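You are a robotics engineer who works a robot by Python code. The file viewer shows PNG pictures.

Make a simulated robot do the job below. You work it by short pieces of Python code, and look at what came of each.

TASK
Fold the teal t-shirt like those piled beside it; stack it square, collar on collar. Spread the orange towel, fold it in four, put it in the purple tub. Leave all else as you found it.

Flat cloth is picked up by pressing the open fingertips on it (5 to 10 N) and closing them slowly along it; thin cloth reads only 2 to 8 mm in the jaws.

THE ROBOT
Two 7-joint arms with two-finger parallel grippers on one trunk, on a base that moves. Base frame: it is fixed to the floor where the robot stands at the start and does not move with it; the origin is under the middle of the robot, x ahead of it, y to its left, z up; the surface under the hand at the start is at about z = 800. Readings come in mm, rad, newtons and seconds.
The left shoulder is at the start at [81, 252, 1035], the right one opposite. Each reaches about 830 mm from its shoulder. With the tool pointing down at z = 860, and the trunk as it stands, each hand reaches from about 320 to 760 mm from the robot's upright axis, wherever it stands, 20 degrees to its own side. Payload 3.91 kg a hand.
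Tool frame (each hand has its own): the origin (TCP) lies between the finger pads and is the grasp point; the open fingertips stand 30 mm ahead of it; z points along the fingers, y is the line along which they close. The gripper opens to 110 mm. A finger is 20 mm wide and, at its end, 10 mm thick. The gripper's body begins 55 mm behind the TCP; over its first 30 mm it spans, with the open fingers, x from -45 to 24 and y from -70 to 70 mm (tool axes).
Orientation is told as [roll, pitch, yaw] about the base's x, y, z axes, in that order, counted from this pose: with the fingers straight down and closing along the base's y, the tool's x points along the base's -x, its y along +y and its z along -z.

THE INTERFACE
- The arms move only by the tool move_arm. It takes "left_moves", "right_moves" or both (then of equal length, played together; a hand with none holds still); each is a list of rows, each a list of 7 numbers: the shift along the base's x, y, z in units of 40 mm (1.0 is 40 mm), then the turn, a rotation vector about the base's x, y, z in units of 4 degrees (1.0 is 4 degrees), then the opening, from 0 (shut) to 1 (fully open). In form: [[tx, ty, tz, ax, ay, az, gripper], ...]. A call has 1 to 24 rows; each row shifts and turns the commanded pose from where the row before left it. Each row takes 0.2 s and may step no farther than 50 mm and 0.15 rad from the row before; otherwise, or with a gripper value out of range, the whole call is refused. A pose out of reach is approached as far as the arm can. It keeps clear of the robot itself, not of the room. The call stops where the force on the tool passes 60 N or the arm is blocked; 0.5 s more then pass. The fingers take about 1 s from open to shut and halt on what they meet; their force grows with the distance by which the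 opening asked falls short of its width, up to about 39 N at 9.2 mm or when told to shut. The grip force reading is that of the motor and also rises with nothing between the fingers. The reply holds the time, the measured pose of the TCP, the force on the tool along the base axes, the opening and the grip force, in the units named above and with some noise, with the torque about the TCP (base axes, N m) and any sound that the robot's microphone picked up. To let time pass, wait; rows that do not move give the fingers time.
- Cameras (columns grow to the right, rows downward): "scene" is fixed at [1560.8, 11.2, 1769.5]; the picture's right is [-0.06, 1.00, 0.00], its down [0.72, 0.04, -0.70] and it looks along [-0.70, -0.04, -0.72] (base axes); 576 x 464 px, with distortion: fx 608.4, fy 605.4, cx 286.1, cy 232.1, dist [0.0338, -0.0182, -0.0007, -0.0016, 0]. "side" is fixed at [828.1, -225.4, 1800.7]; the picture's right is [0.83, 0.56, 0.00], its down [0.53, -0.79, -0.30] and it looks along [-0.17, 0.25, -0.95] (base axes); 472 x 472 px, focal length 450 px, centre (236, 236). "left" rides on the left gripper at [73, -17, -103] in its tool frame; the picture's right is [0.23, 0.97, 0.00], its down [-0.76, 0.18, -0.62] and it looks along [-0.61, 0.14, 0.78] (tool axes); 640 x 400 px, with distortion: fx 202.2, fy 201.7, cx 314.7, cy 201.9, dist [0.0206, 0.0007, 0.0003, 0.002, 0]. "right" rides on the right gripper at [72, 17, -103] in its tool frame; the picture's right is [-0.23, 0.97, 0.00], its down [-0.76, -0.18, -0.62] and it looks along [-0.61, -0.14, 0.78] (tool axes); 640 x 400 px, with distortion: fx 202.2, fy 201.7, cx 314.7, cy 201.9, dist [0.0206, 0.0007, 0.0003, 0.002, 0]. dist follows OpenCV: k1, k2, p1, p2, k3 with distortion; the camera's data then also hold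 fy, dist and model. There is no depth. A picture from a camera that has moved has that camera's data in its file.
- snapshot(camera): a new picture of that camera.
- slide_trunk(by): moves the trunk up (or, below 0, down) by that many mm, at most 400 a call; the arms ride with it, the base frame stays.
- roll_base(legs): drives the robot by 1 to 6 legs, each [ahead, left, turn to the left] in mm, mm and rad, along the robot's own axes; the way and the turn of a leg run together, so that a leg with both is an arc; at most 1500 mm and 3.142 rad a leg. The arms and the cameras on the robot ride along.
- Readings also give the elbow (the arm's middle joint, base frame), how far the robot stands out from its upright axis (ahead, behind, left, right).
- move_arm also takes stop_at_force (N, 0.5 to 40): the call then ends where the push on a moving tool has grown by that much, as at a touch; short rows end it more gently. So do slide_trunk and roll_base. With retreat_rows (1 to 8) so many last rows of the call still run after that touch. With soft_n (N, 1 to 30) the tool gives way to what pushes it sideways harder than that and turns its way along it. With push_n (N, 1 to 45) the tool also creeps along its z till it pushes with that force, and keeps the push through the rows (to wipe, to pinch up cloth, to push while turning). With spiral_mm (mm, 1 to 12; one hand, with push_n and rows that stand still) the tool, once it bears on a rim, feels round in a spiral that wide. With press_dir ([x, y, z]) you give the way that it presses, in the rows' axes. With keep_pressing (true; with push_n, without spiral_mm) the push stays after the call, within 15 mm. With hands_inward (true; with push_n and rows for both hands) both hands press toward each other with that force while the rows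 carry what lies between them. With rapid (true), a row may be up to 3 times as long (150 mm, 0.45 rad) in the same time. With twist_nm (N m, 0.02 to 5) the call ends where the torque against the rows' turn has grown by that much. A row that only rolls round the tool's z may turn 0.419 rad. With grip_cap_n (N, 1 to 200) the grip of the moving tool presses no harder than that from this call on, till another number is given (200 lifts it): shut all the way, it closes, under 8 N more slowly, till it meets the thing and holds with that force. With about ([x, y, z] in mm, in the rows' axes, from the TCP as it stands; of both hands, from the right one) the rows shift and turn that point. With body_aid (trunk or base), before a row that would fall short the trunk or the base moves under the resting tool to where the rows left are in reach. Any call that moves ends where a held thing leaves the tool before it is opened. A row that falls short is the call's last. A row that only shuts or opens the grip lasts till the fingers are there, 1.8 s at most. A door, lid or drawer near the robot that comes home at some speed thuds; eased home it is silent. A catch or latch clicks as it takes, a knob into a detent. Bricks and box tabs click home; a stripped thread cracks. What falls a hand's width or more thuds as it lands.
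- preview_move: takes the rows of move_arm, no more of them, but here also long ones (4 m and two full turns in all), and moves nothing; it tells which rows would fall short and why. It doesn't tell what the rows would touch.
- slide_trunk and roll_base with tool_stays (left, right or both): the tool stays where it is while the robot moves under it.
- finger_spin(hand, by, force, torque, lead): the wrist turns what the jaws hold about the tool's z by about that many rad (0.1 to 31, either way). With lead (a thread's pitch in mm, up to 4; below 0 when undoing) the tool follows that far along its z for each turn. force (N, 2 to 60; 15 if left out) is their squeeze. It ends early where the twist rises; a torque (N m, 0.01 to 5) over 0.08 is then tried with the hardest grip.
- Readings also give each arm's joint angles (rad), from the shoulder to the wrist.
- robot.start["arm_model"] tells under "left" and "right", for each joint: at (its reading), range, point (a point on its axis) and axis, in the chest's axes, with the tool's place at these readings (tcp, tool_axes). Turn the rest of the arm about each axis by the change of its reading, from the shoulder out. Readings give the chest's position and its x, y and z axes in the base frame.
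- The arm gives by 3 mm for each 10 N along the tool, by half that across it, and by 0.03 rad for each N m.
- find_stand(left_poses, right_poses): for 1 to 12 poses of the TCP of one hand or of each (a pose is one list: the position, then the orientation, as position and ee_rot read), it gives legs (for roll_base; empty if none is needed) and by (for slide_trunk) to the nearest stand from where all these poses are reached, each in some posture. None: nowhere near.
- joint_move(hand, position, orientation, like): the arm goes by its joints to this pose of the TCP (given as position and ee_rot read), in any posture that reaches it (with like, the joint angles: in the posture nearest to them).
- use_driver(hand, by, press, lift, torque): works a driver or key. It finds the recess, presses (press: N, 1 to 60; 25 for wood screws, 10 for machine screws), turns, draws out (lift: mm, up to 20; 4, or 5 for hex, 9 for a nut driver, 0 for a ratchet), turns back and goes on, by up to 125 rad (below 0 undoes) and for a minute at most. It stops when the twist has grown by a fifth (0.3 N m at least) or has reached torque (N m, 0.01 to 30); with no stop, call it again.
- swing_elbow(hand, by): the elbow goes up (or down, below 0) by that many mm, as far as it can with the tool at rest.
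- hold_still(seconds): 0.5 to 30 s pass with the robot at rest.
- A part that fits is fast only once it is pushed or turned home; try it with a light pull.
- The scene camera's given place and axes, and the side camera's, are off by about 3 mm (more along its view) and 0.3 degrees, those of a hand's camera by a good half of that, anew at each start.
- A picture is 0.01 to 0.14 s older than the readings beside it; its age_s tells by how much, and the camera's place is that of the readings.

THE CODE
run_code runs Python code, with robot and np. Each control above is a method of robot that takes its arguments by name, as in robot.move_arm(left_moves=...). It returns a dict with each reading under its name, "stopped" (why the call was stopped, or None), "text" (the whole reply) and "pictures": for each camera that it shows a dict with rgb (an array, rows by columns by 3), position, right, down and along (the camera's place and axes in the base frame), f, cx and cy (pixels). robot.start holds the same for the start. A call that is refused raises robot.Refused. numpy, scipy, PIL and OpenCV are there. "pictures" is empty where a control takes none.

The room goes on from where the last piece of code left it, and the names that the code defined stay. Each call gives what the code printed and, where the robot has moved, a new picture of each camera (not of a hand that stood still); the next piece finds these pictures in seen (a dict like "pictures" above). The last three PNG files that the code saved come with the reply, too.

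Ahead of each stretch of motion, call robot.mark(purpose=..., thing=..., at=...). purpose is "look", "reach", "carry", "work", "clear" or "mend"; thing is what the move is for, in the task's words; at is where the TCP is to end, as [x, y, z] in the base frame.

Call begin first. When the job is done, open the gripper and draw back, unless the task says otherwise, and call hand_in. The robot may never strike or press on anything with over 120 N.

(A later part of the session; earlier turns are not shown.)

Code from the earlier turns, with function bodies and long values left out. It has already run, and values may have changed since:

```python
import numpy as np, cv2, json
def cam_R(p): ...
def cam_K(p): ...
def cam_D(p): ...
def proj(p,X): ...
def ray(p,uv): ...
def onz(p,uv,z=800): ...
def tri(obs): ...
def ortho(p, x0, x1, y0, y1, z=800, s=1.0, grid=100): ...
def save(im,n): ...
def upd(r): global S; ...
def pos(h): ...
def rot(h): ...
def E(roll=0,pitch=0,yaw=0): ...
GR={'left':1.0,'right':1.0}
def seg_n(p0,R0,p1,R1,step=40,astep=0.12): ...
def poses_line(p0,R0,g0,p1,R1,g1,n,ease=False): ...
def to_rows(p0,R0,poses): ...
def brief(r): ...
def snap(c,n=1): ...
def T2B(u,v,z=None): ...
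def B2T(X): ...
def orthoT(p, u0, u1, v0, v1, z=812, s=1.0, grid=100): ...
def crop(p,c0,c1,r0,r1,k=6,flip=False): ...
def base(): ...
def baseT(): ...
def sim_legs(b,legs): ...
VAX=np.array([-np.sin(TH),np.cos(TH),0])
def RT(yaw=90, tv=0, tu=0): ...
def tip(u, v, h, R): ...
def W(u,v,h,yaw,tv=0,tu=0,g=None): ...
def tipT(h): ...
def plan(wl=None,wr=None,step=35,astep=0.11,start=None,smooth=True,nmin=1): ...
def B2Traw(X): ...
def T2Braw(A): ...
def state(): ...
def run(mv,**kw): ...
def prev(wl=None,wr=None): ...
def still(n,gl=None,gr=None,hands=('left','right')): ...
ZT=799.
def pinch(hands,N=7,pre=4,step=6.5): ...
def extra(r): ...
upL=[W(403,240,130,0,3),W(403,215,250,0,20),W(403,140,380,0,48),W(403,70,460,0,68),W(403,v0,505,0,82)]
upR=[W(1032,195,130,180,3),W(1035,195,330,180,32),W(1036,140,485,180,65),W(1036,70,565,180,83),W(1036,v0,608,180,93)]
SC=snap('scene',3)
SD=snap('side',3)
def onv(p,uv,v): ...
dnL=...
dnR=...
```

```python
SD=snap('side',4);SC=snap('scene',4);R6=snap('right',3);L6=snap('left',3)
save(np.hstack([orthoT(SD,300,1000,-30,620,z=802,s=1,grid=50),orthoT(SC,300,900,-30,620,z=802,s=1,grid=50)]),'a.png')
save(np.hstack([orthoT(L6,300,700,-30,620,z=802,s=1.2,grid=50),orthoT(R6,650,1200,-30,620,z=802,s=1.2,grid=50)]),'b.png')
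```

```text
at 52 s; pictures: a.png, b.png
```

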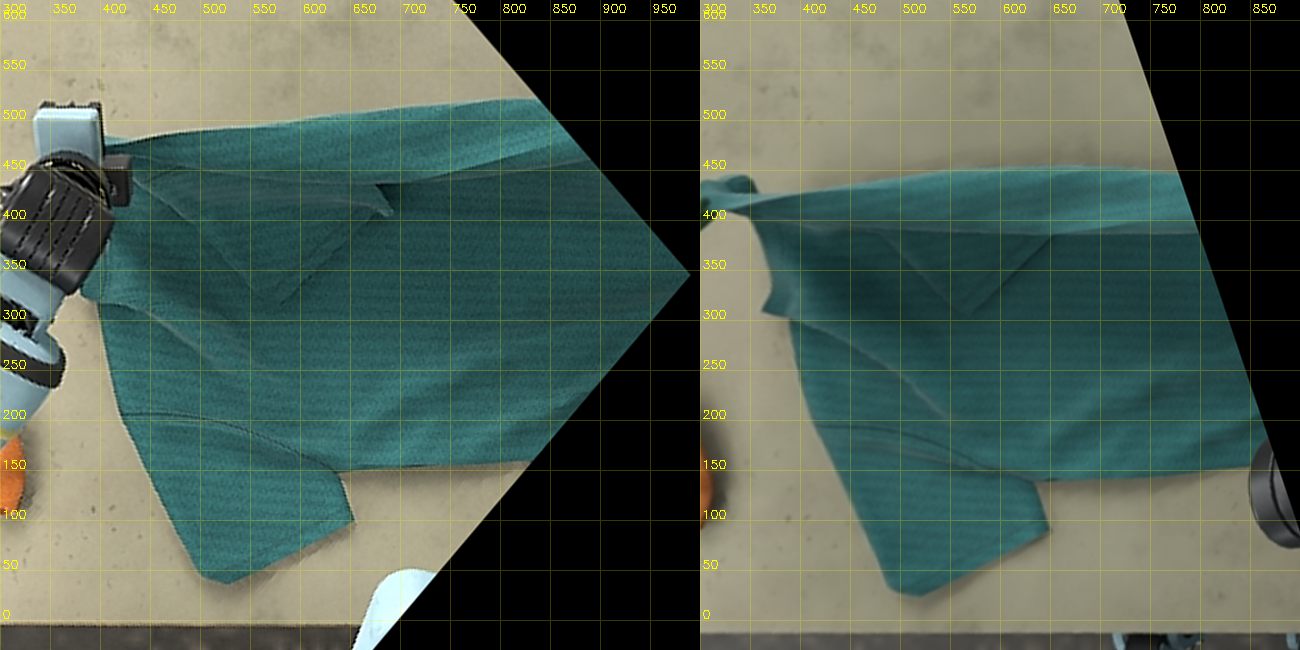

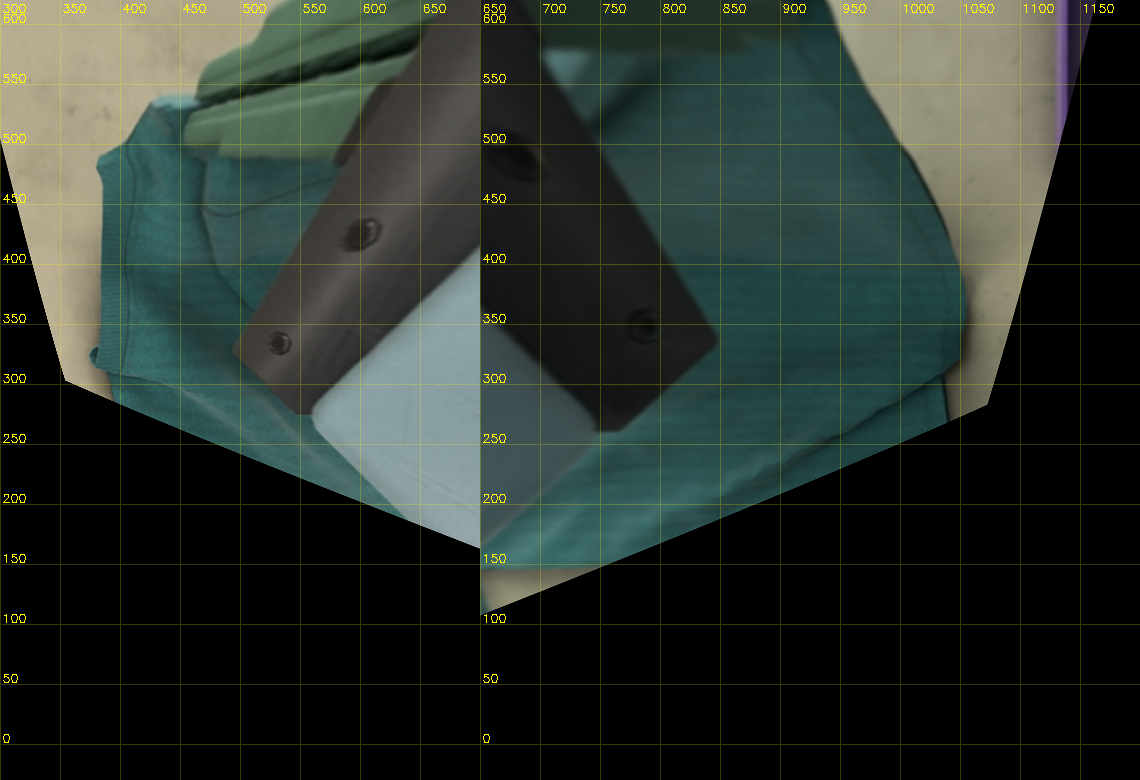

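```python
def enh(im,lo=None,hi=None):
    g=im.astype(float); lo=np.percentile(g,1) if lo is None else lo; hi=np.percentile(g,97) if hi is None else hi
    return np.clip((g-lo)/(hi-lo)*255,0,255).astype(np.uint8)
save(enh(crop(R6,340,640,30,390,3,True),10,140),'a.png')
save(enh(crop(SD,190,472,220,472,4),10,160),'b.png')
```

```text
at 52 s; pictures: a.png, b.png
```

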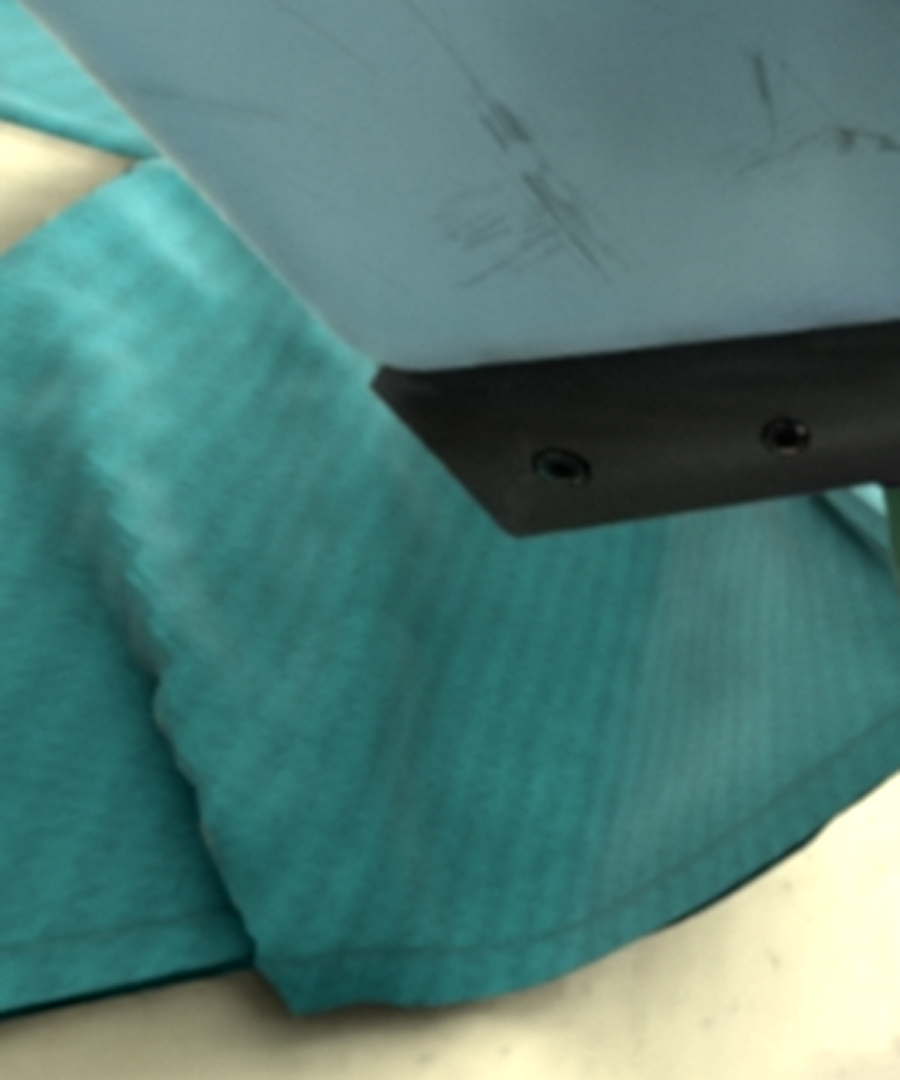

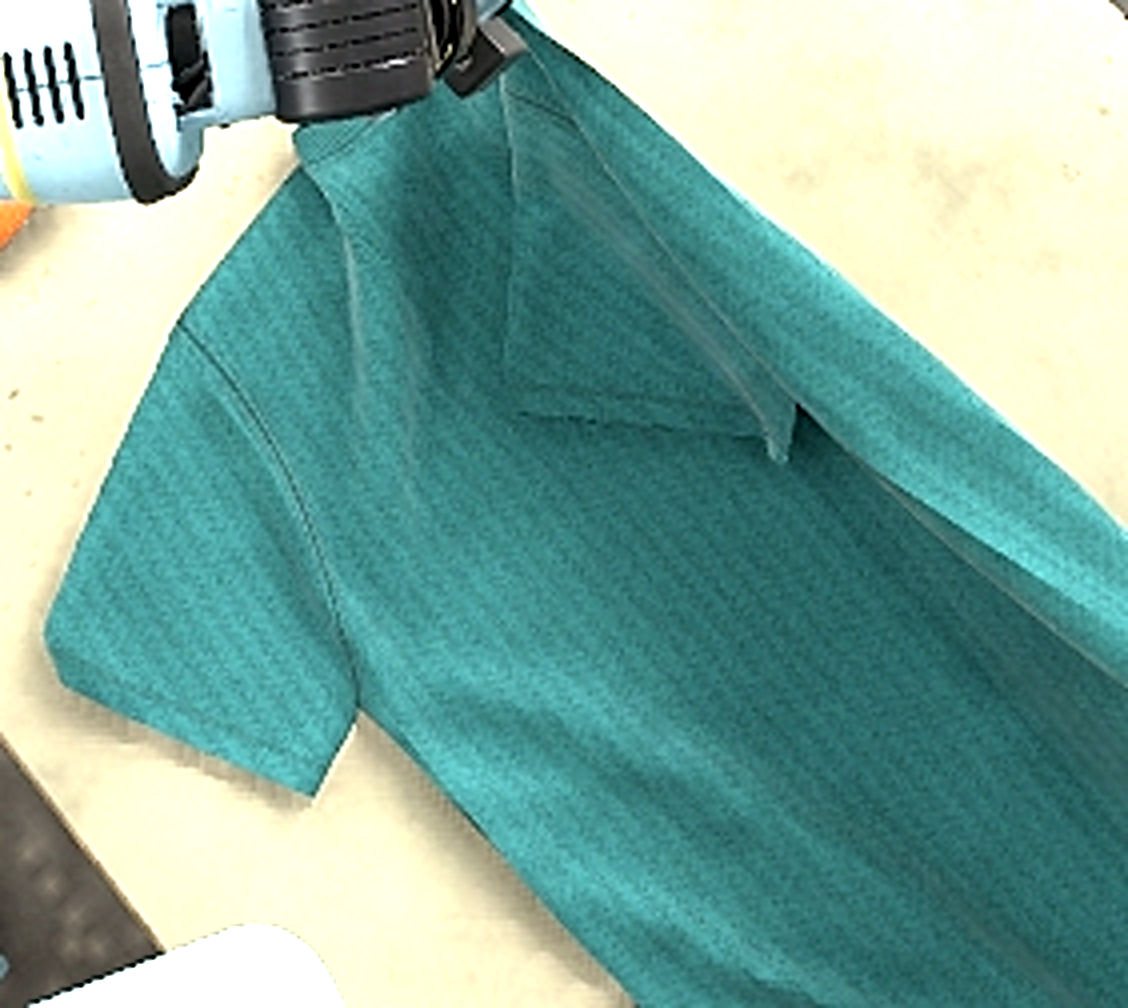

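```python
wl=[W(402,490,58,0,37),W(401,520,22,0,38),W(401,522,12,0,38),W(401,522,9,0,38)]
wr=[W(1036,510,170,180,42),W(1034,562,125,180,48),W(1036,520,100,180,32),W(1036,462,55,180,10)]
t=prev(wl,wr)
if 'every' in t:
    r=run(plan(wl,wr,step=22,astep=0.09))
    SD=snap('side',4);R6=snap('right',3);L6=snap('left',3)
    save(np.hstack([orthoT(SD,300,1000,-30,620,z=802,s=1,grid=50),orthoT(R6,750,1200,-30,620,z=802,s=1,grid=50)]),'a.png')
```

```text
right hand would fall short: row 4 (row 4: the arm is stretched; short by 24.0 mm and 0.14 rad; the last pose is in reach with the trunk moved by -150.0 mm; with body_aid the robot looks for a place from which the rows are in reach)
at 52 s; pictures: scene, side
```

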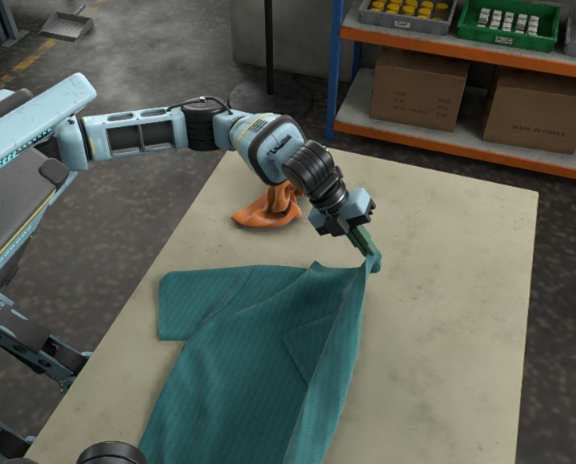

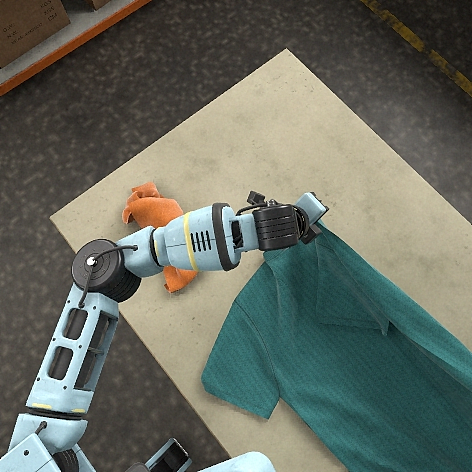

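```python
wr=[W(1036,510,170,180,42),W(1034,562,125,180,48),W(1036,520,100,180,36),W(1036,462,55,180,22)]
t=prev(wl,wr)
if 'every' in t:
    r=run(plan(wl,wr,step=22,astep=0.09))
    SD=snap('side',4);R6=snap('right',3);L6=snap('left',3)
    save(np.hstack([orthoT(SD,300,1000,-30,620,z=802,s=1,grid=50),orthoT(R6,750,1200,-30,620,z=802,s=1,grid=50)]),'a.png')
```

```text
every row is in reach
  left tip [400.8 522.2  10. ] dir [ 0.    0.62 -0.79] F(u,v,z) [ 1.5 -0.2  2.2] open 2.2 gf 39.0 elbow [346.4  82.9 981.1] q [ 1.96  0.44 -1.23  0.75  1.07 -0.96 -1.24]
  right tip [1037.3  461.3   55.8] dir [ 0.    0.37 -0.93] F(u,v,z) [ 0.4  0.1 -1.6] open 2.2 gf 32.0 elbow [1104.2   82.1 1011.1] q [ 2.05  0.5  -1.18  0.86  1.15 -1.39 -1.25]
  t 54.7 base [ 717.6 -304.8   89.8] stopped None trunk [-296.0, 218.0]
at 55 s; pictures: scene, right, left, side, a.png
```

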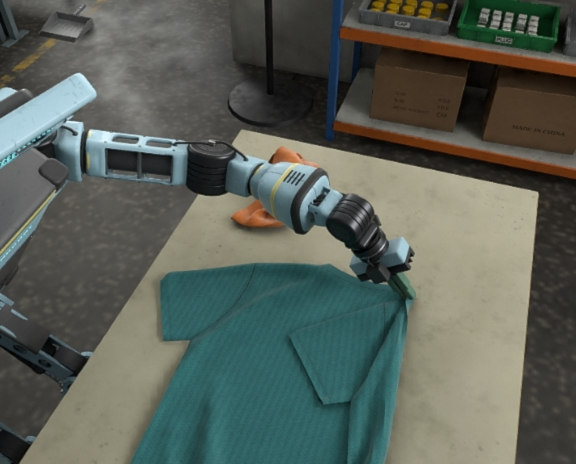

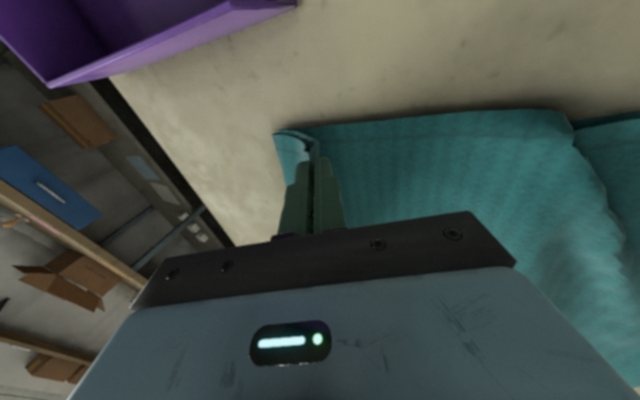

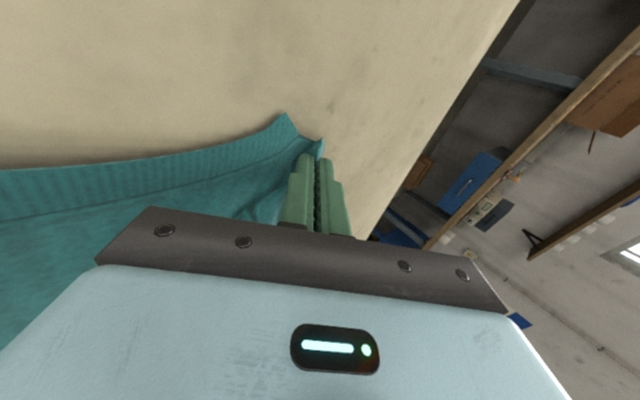

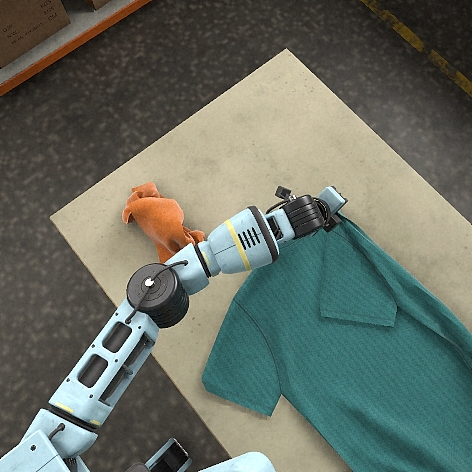

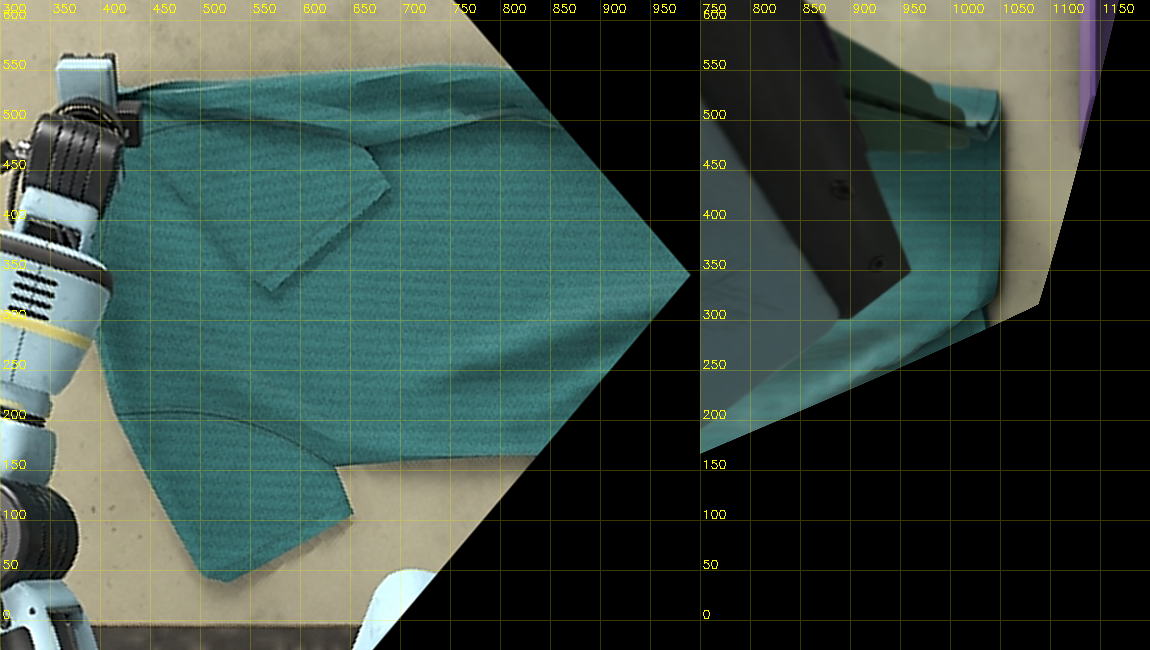

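```python
r=run(plan(None,[W(1038,440,38,180,17),W(1038,424,14,180,13)],step=14,astep=0.06))
SD=snap('side',4);R6=snap('right',3)
save(np.hstack([orthoT(SD,300,1000,-30,620,z=802,s=1,grid=50),orthoT(R6,750,1200,-30,620,z=802,s=1,grid=50)]),'a.png')
```

```text
left tip [400.7 521.8   9.6] dir [ 0.    0.62 -0.79] F(u,v,z) [ 1.4 -0.1  2.5] open 2.2 gf 38.7 elbow [346.7  82.1 981. ] q [ 1.96  0.45 -1.23  0.75  1.07 -0.96 -1.24]
  right tip [1037.3  423.8   13.2] dir [ 0.01  0.22 -0.98] F(u,v,z) [ 0.1 -0.2 -0.5] open 2.2 gf 32.1 elbow [1110.6   77.4  998. ] q [ 2.    0.52 -1.23  0.9   1.22 -1.48 -1.23]
  t 56.1 base [ 717.6 -304.8   89.8] stopped None trunk [-296.0, 218.0]
at 56 s; pictures: scene, right, side, a.png
```

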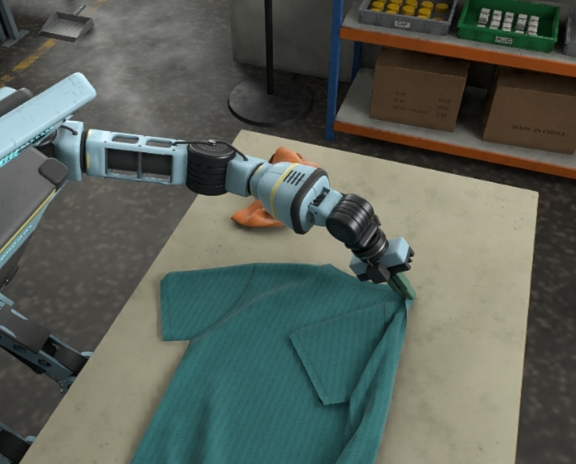

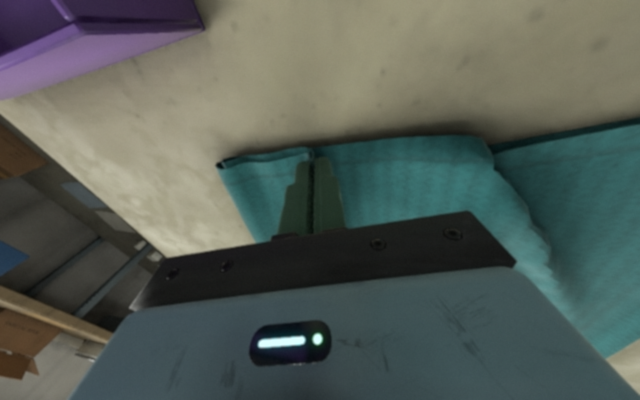

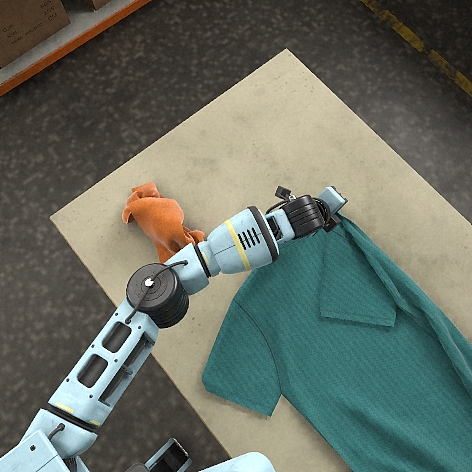

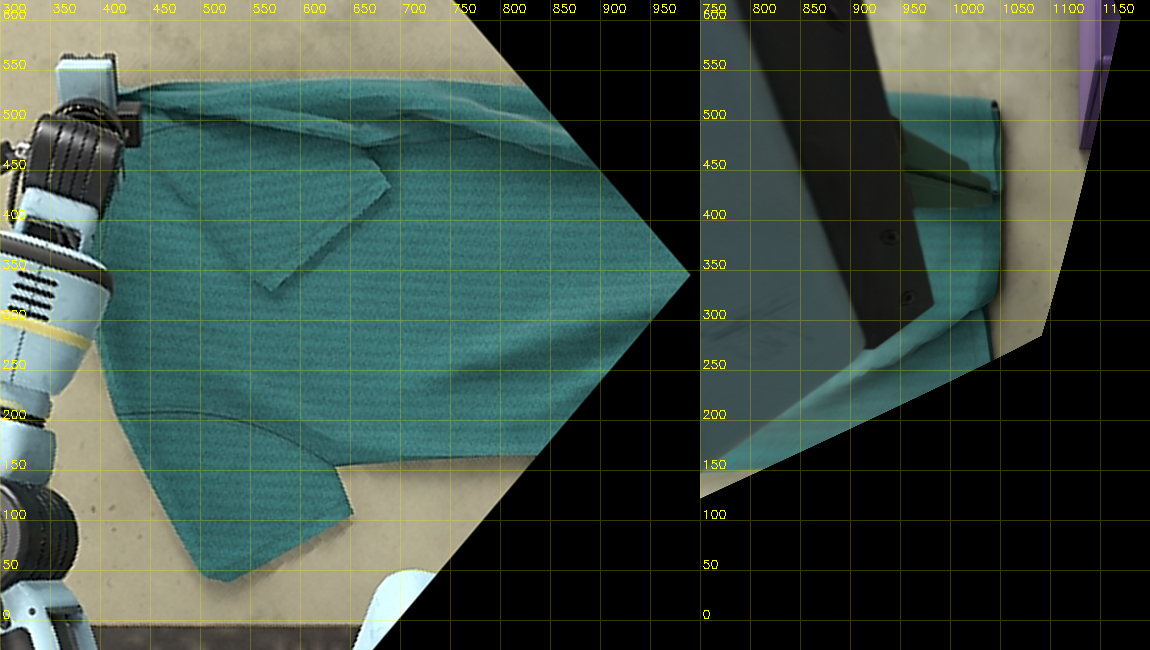

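```python
robot.mark(purpose='clear',thing='teal t-shirt, shoulder',at=tip(410,520,60,RT(0,35)).tolist())
r=run(plan([W(401,524,13,0,38,g=0.14),W(401,533,18,0,39,g=0.3)],None,nmin=4))
robot.mark(purpose='reach',thing='teal t-shirt, far sleeve tip',at=tip(565,372,0,RT(0)).tolist())
r=run(plan([W(405,520,60,0,36,g=36/110),W(500,420,80,0,15),W(565,372,45,0,0)],None,step=30))
SD=snap('side',3);L6=snap('left',3)
save(np.hstack([orthoT(SD,300,800,150,620,z=804,s=1.4,grid=50),orthoT(L6,400,750,150,620,z=804,s=1.4,grid=50)]),'a.png')
```

```text
left tip [401.  532.1  18.7] dir [-0.    0.62 -0.78] F(u,v,z) [ 1.2 -1.7  3.9] open 33.2 gf 0.0 elbow [361.6  89.2 988.1] q [ 1.98  0.4  -1.22  0.66  1.08 -0.95 -1.3 ]
  right tip [1037.2  423.9   13.6] dir [ 0.01  0.22 -0.98] F(u,v,z) [-0.  -0.2 -0.4] open 2.2 gf 32.2 elbow [1110.6   77.4  998. ] q [ 2.    0.52 -1.23  0.9   1.22 -1.48 -1.23]
  t 57.3 base [ 717.6 -304.8   89.8] stopped None trunk [-296.0, 218.0]
  left tip [564.6 372.9  43.5] dir [-0.01  0.   -1.  ] F(u,v,z) [-0.1 -0.1  0.1] open 36.2 gf 0.2 elbow [ 418.2  105.1 1017.2] q [ 2.08  0.22 -1.25  0.86  1.31 -1.74 -0.97]
  right tip [1037.2  424.2   13.5] dir [ 0.01  0.22 -0.98] F(u,v,z) [ 0.  -0.1 -0.6] open 2.2 gf 31.5 elbow [1110.6   77.4  998. ] q [ 2.01  0.52 -1.23  0.9   1.22 -1.48 -1.23]
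  t 59.6 base [ 717.6 -304.8   89.8] stopped None trunk [-296.0, 218.0]
at 60 s; pictures: scene, left, side, a.png
```

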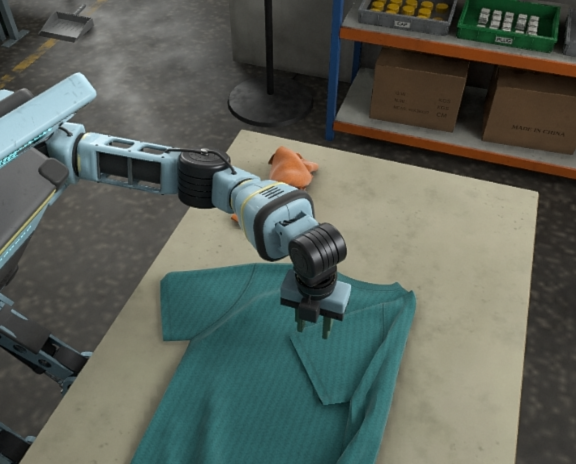

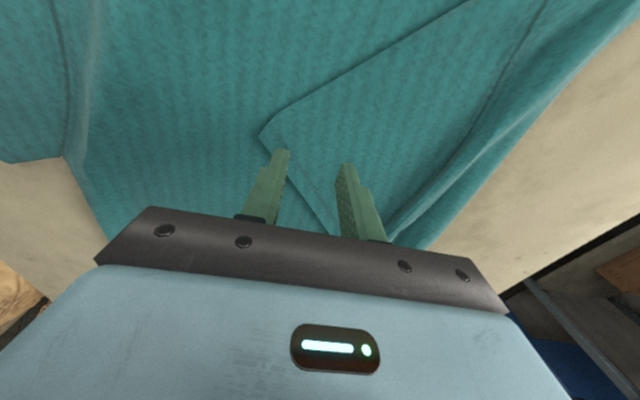

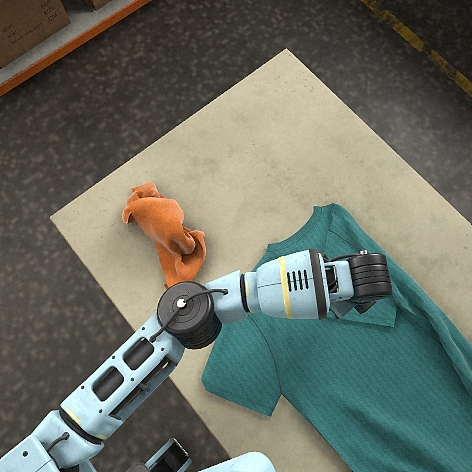

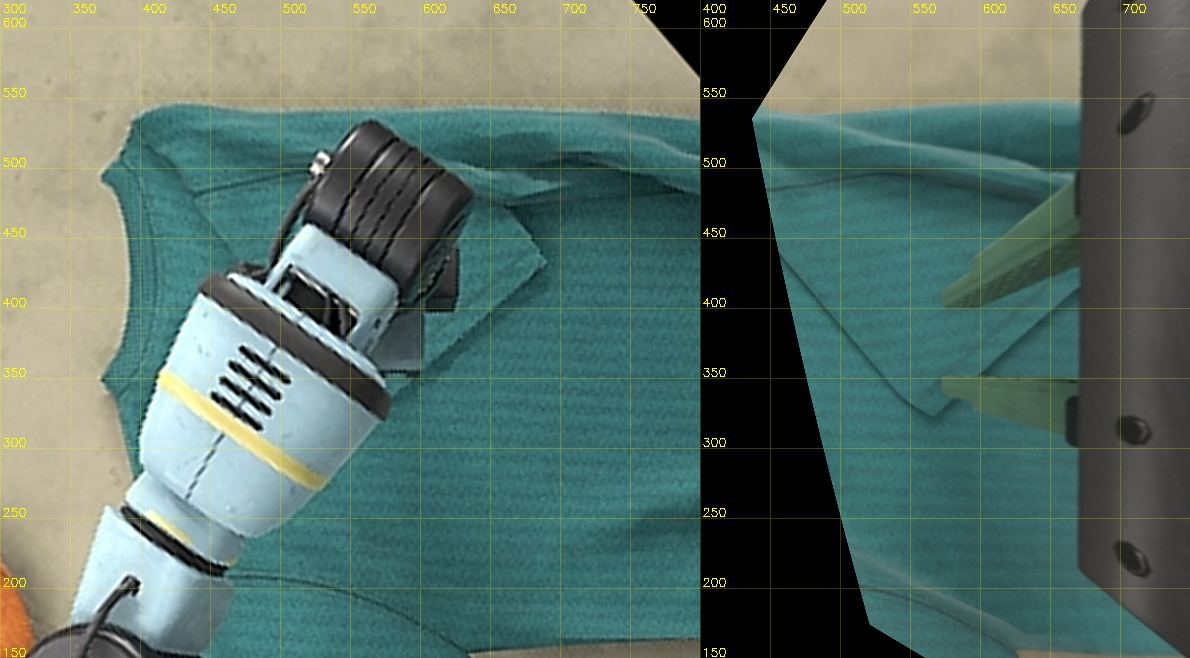

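```python
r=run(plan([W(563,371,5,0,0)],None,step=16))
r=pinch(['left'],N=6)
robot.mark(purpose='work',thing='teal t-shirt: draw the far sleeve flat',at=tip(520,325,15,RT(0)).tolist())
r=run(plan([W(556,364,28,0),W(535,342,32,0)],None,step=14))
SD=snap('side',3);L6=snap('left',3)
save(np.hstack([orthoT(SD,300,900,150,620,z=804,s=1.2,grid=50),orthoT(L6,400,750,150,620,z=804,s=1.2,grid=50)]),'a.png')
```

```text
left tip [563.  370.9   5.6] dir [ 0.    0.01 -1.  ] F(u,v,z) [-0.  -0.3  0.5] open 36.2 gf 0.0 elbow [ 410.4  102.7 1000.1] q [ 2.03  0.25 -1.3   0.9   1.32 -1.67 -0.96]
  right tip [1037.5  424.1   13.5] dir [ 0.01  0.22 -0.98] F(u,v,z) [ 0.1 -0.2 -0.6] open 2.2 gf 32.1 elbow [1110.6   77.4  998. ] q [ 2.01  0.52 -1.23  0.9   1.22 -1.48 -1.23]
  t 60.7 base [ 717.6 -304.8   89.8] stopped None trunk [-296.0, 218.0]
  >> left_mean force: [-0.11, -0.4, 5.6]
  >> right_mean force: [-0.06, -0.13, -0.56]
  left tip [563.8 370.9   2.9] dir [ 0.01  0.01 -1.  ] F(u,v,z) [-0.2 -1.   7.2] open 2.2 gf 10.5 elbow [410.6 101.9 996.9] q [ 2.02  0.25 -1.29  0.9   1.31 -1.66 -0.96]
  right tip [1037.4  423.9   13.8] dir [ 0.01  0.22 -0.97] F(u,v,z) [ 0.  -0.1 -0.7] open 2.2 gf 31.9 elbow [1110.6   77.4  998. ] q [ 2.01  0.52 -1.23  0.9   1.22 -1.48 -1.23]
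  t 67.9 base [ 717.6 -304.8   89.8] stopped None trunk [-296.0, 218.0]
  left tip [534.5 341.7  28.8] dir [-0.  0. -1.] F(u,v,z) [0.  0.2 0.2] open 2.2 gf 10.5 elbow [ 362.3   90.2 1000. ] q [ 2.02  0.4  -1.26  1.14  1.34 -1.75 -0.87]
  right tip [1037.5  424.2   13.4] dir [ 0.01  0.22 -0.98] F(u,v,z) [ 0.4 -0.2 -0.7] open 2.2 gf 32.0 elbow [1110.6   77.4  998. ] q [ 2.01  0.52 -1.23  0.9   1.22 -1.48 -1.23]
  t 69.5 base [ 717.6 -304.8   89.8] stopped None trunk [-296.0, 218.0]
at 70 s; pictures: scene, left, side, a.png
```

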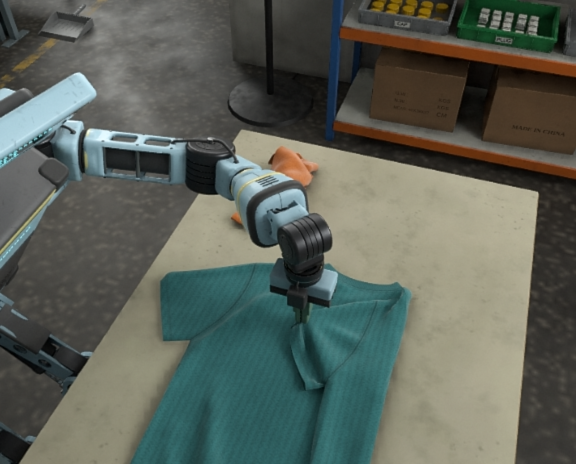

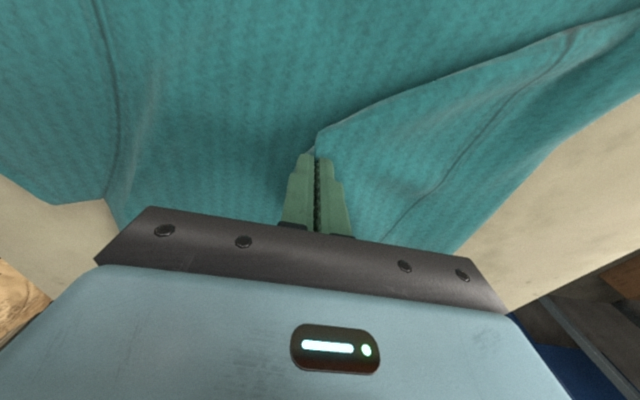

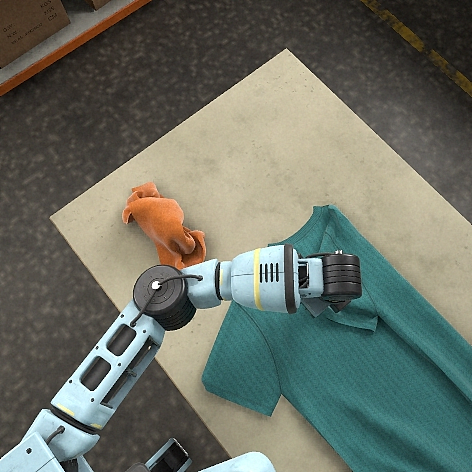

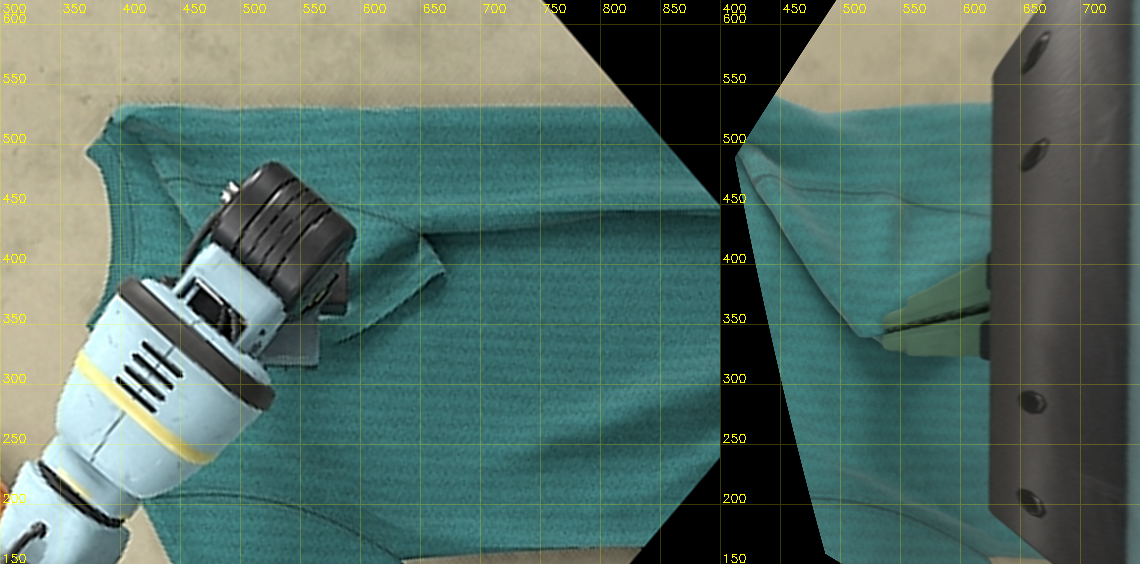

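```python
robot.mark(purpose='clear',thing='teal t-shirt, far side folded',at=tip(528,325,50,RT(0)).tolist())
r=run(plan([W(533,339,17,0,g=0),W(532,337,16,0,g=0.2),W(531,333,22,0,g=0.33)],[W(1038,424,13,180,13,g=0),W(1038,422,15,180,13,g=0.2),W(1038,416,22,180,12,g=0.33)],nmin=6))
robot.mark(purpose='reach',thing='teal t-shirt, near sleeve tip and near hem corner',at=tip(505,78,0,RT(0)).tolist())
r=run(plan([W(527,305,60,0,g=40/110),W(515,150,70,0),W(506,80,50,0)],[W(1038,390,62,180,9,g=40/110),W(1036,260,75,180,2),W(1032,195,55,180)],step=34))
SD=snap('side',3);L6=snap('left',3);R6=snap('right',3)
save(np.hstack([orthoT(L6,380,650,0,400,z=803,s=2,grid=50),orthoT(R6,850,1120,100,500,z=803,s=2,grid=50)]),'a.png')
save(orthoT(SD,300,1000,0,620,z=803,s=1.4,grid=50),'b.png')
```

```text
left tip [530.7 333.4  21.4] dir [-0.   -0.01 -1.  ] F(u,v,z) [-0.1 -0.1  0.1] open 36.2 gf 0.0 elbow [353.7  86.9 993. ] q [ 2.    0.42 -1.25  1.19  1.34 -1.75 -0.86]
  right tip [1037.9  415.9   22.5] dir [-0.01  0.21 -0.98] F(u,v,z) [ 0.5  0.1 -0.8] open 36.4 gf 0.0 elbow [1118.9   73.5 1000.1] q [ 2.01  0.55 -1.22  0.95  1.23 -1.51 -1.21]
  t 71.2 base [ 717.6 -304.8   89.8] stopped None trunk [-296.0, 218.0]
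  left tip [506.3  79.2  50.2] dir [ 0.    0.01 -1.  ] F(u,v,z) [-0.   0.1  0.1] open 39.2 gf 0.1 elbow [ 213.8   -6.5 1012. ] q [ 2.02  0.94 -1.29  2.34  1.62 -1.75 -0.18]
  right tip [1032.5  194.7   55. ] dir [ 0.  0. -1.] F(u,v,z) [ 0.   0.2 -0.4] open 40.4 gf 0.0 elbow [1235.6  -24.4  997.9] q [ 1.92  1.01 -1.14  1.89  1.51 -1.82 -0.72]
  t 73.5 base [ 717.6 -304.8   89.8] stopped None trunk [-296.0, 218.0]
at 73 s; pictures: scene, right, left, side, a.png, b.png
```

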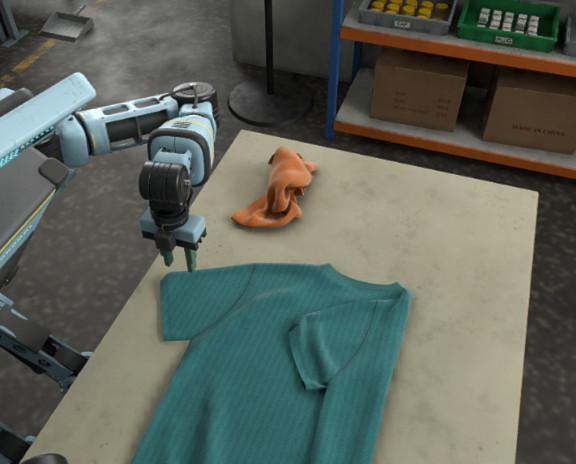

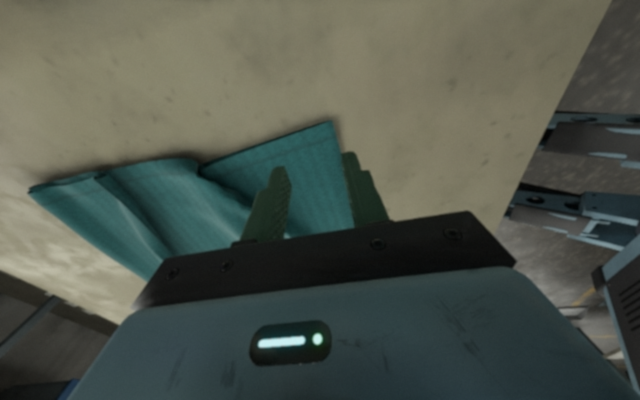

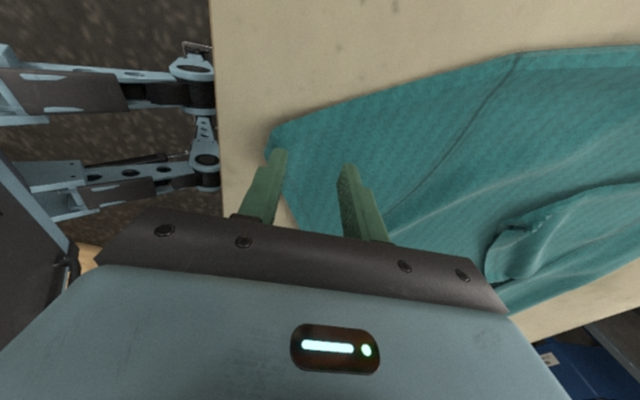

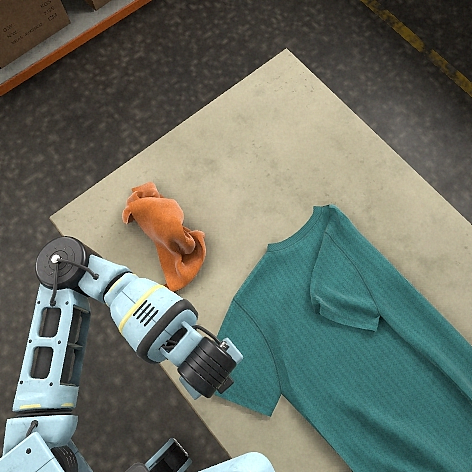

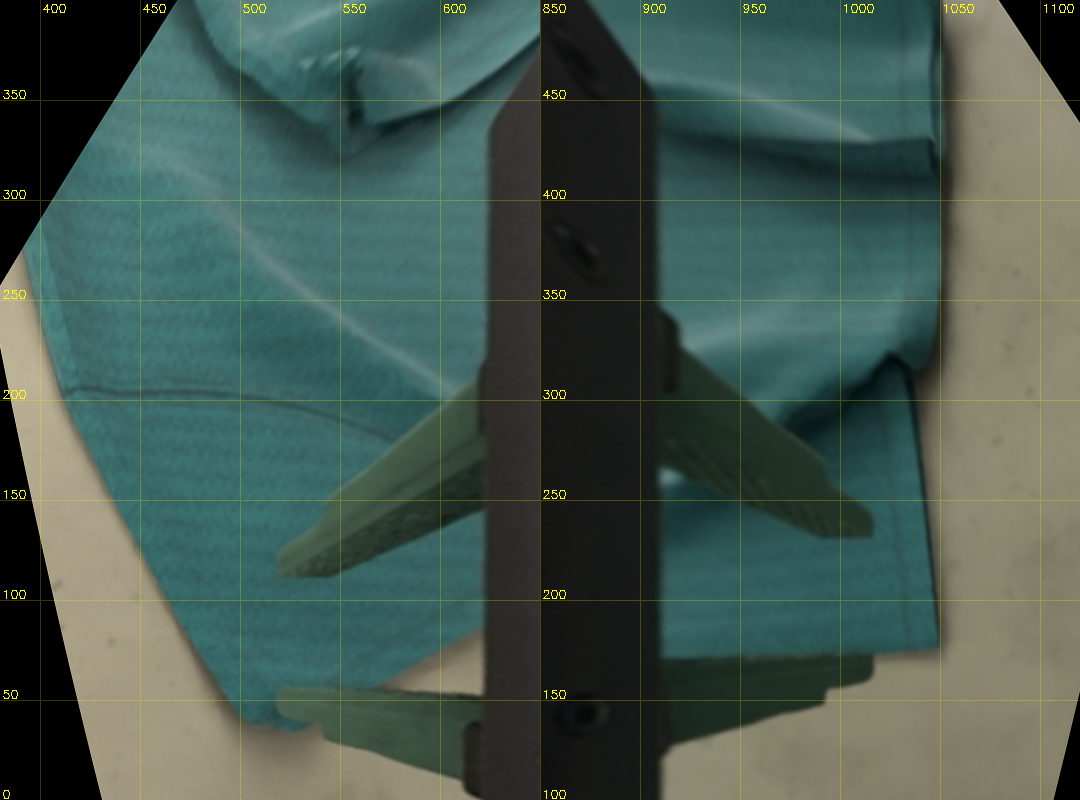

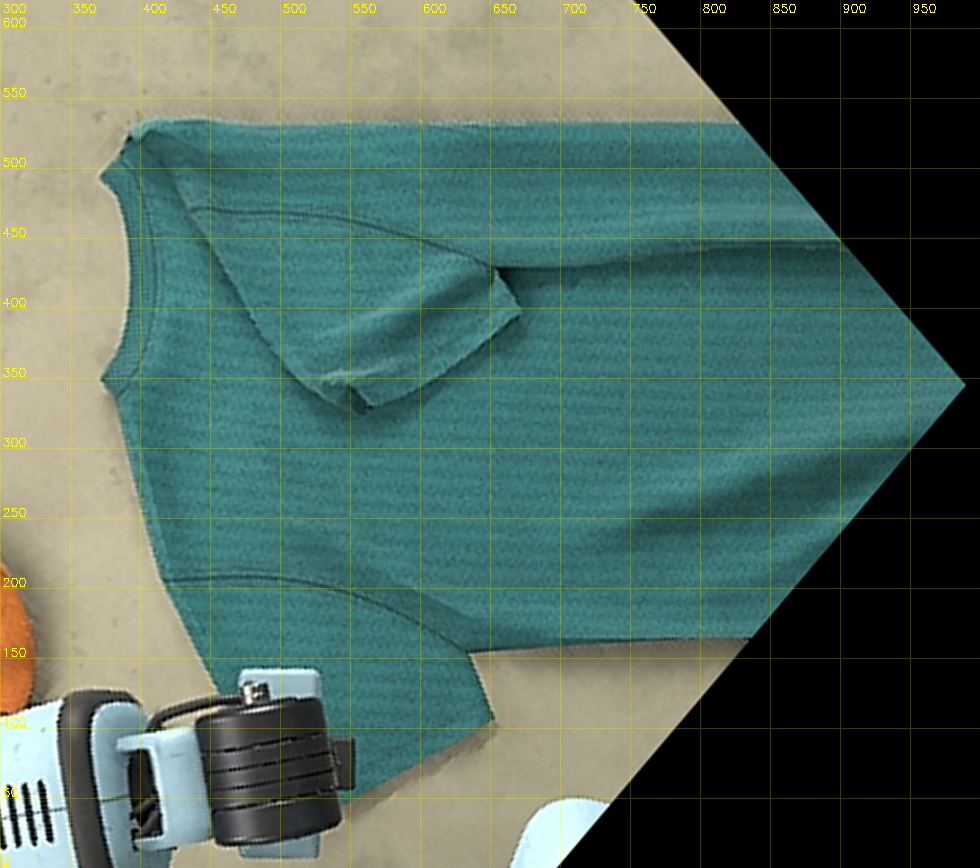

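```python
r=run(plan([W(502,81,25,0),W(501,81,3,0)],[W(1031,188,25,180),W(1031,186,2.5,180)],step=18))
def pinch(hands,N=7,pre=4,step=7):
    mv={}
    g0=max(GR[h] for h in hands)*110
    n=max(2,int(np.ceil((g0-14)/step)))
    for h in hands:
        gs=[GR[h]]*pre+list(np.linspace(GR[h],14/110,n+1)[1:])+[0,0]
        mv[h+'_moves']=[[0,0,0,0,0,0,float(g)] for g in gs]
    return run(mv,push_n=N)
r=pinch(['left','right'])
L6=snap('left',2);R6=snap('right',2)
save(np.vstack([crop(L6,200,440,100,240,5,True),crop(R6,200,440,100,240,5,True)]),'a.png')
```

```text
left tip [501.2  81.3   2.9] dir [-0. -0. -1.] F(u,v,z) [-0.2 -0.3  0.7] open 39.2 gf 0.0 elbow [210.7 -14.5 988.8] q [ 1.92  0.95 -1.34  2.33  1.49 -1.69 -0.23]
  right tip [1031.1  186.4    2.3] dir [ 0.   -0.01 -1.  ] F(u,v,z) [-0.3  0.6  0.4] open 40.4 gf 0.1 elbow [1239.6  -34.9  979.1] q [ 1.81  1.03 -1.17  1.92  1.44 -1.73 -0.72]
  t 74.5 base [ 717.6 -304.8   89.8] stopped None trunk [-296.0, 218.0]
  >> left_mean force: [0.17, -0.03, 6.37]
  >> right_mean force: [0.4, 1.53, 5.89]
  left tip [501.   82.    1.7] dir [ 0.   -0.01 -1.  ] F(u,v,z) [1.6 0.2 6.9] open 2.0 gf 38.8 elbow [209.3 -15.9 988.1] q [ 1.91  0.96 -1.34  2.32  1.49 -1.68 -0.24]
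  right tip [1030.6  187.5    0.1] dir [-0.  0. -1.] F(u,v,z) [-0.3  2.   7.8] open 2.4 gf 38.2 elbow [1240.   -35.9  977. ] q [ 1.8   1.03 -1.17  1.93  1.43 -1.72 -0.72]
  t 77.1 base [ 717.6 -304.8   89.8] stopped None trunk [-296.0, 218.0]
at 77 s; pictures: scene, right, left, side, a.png
```

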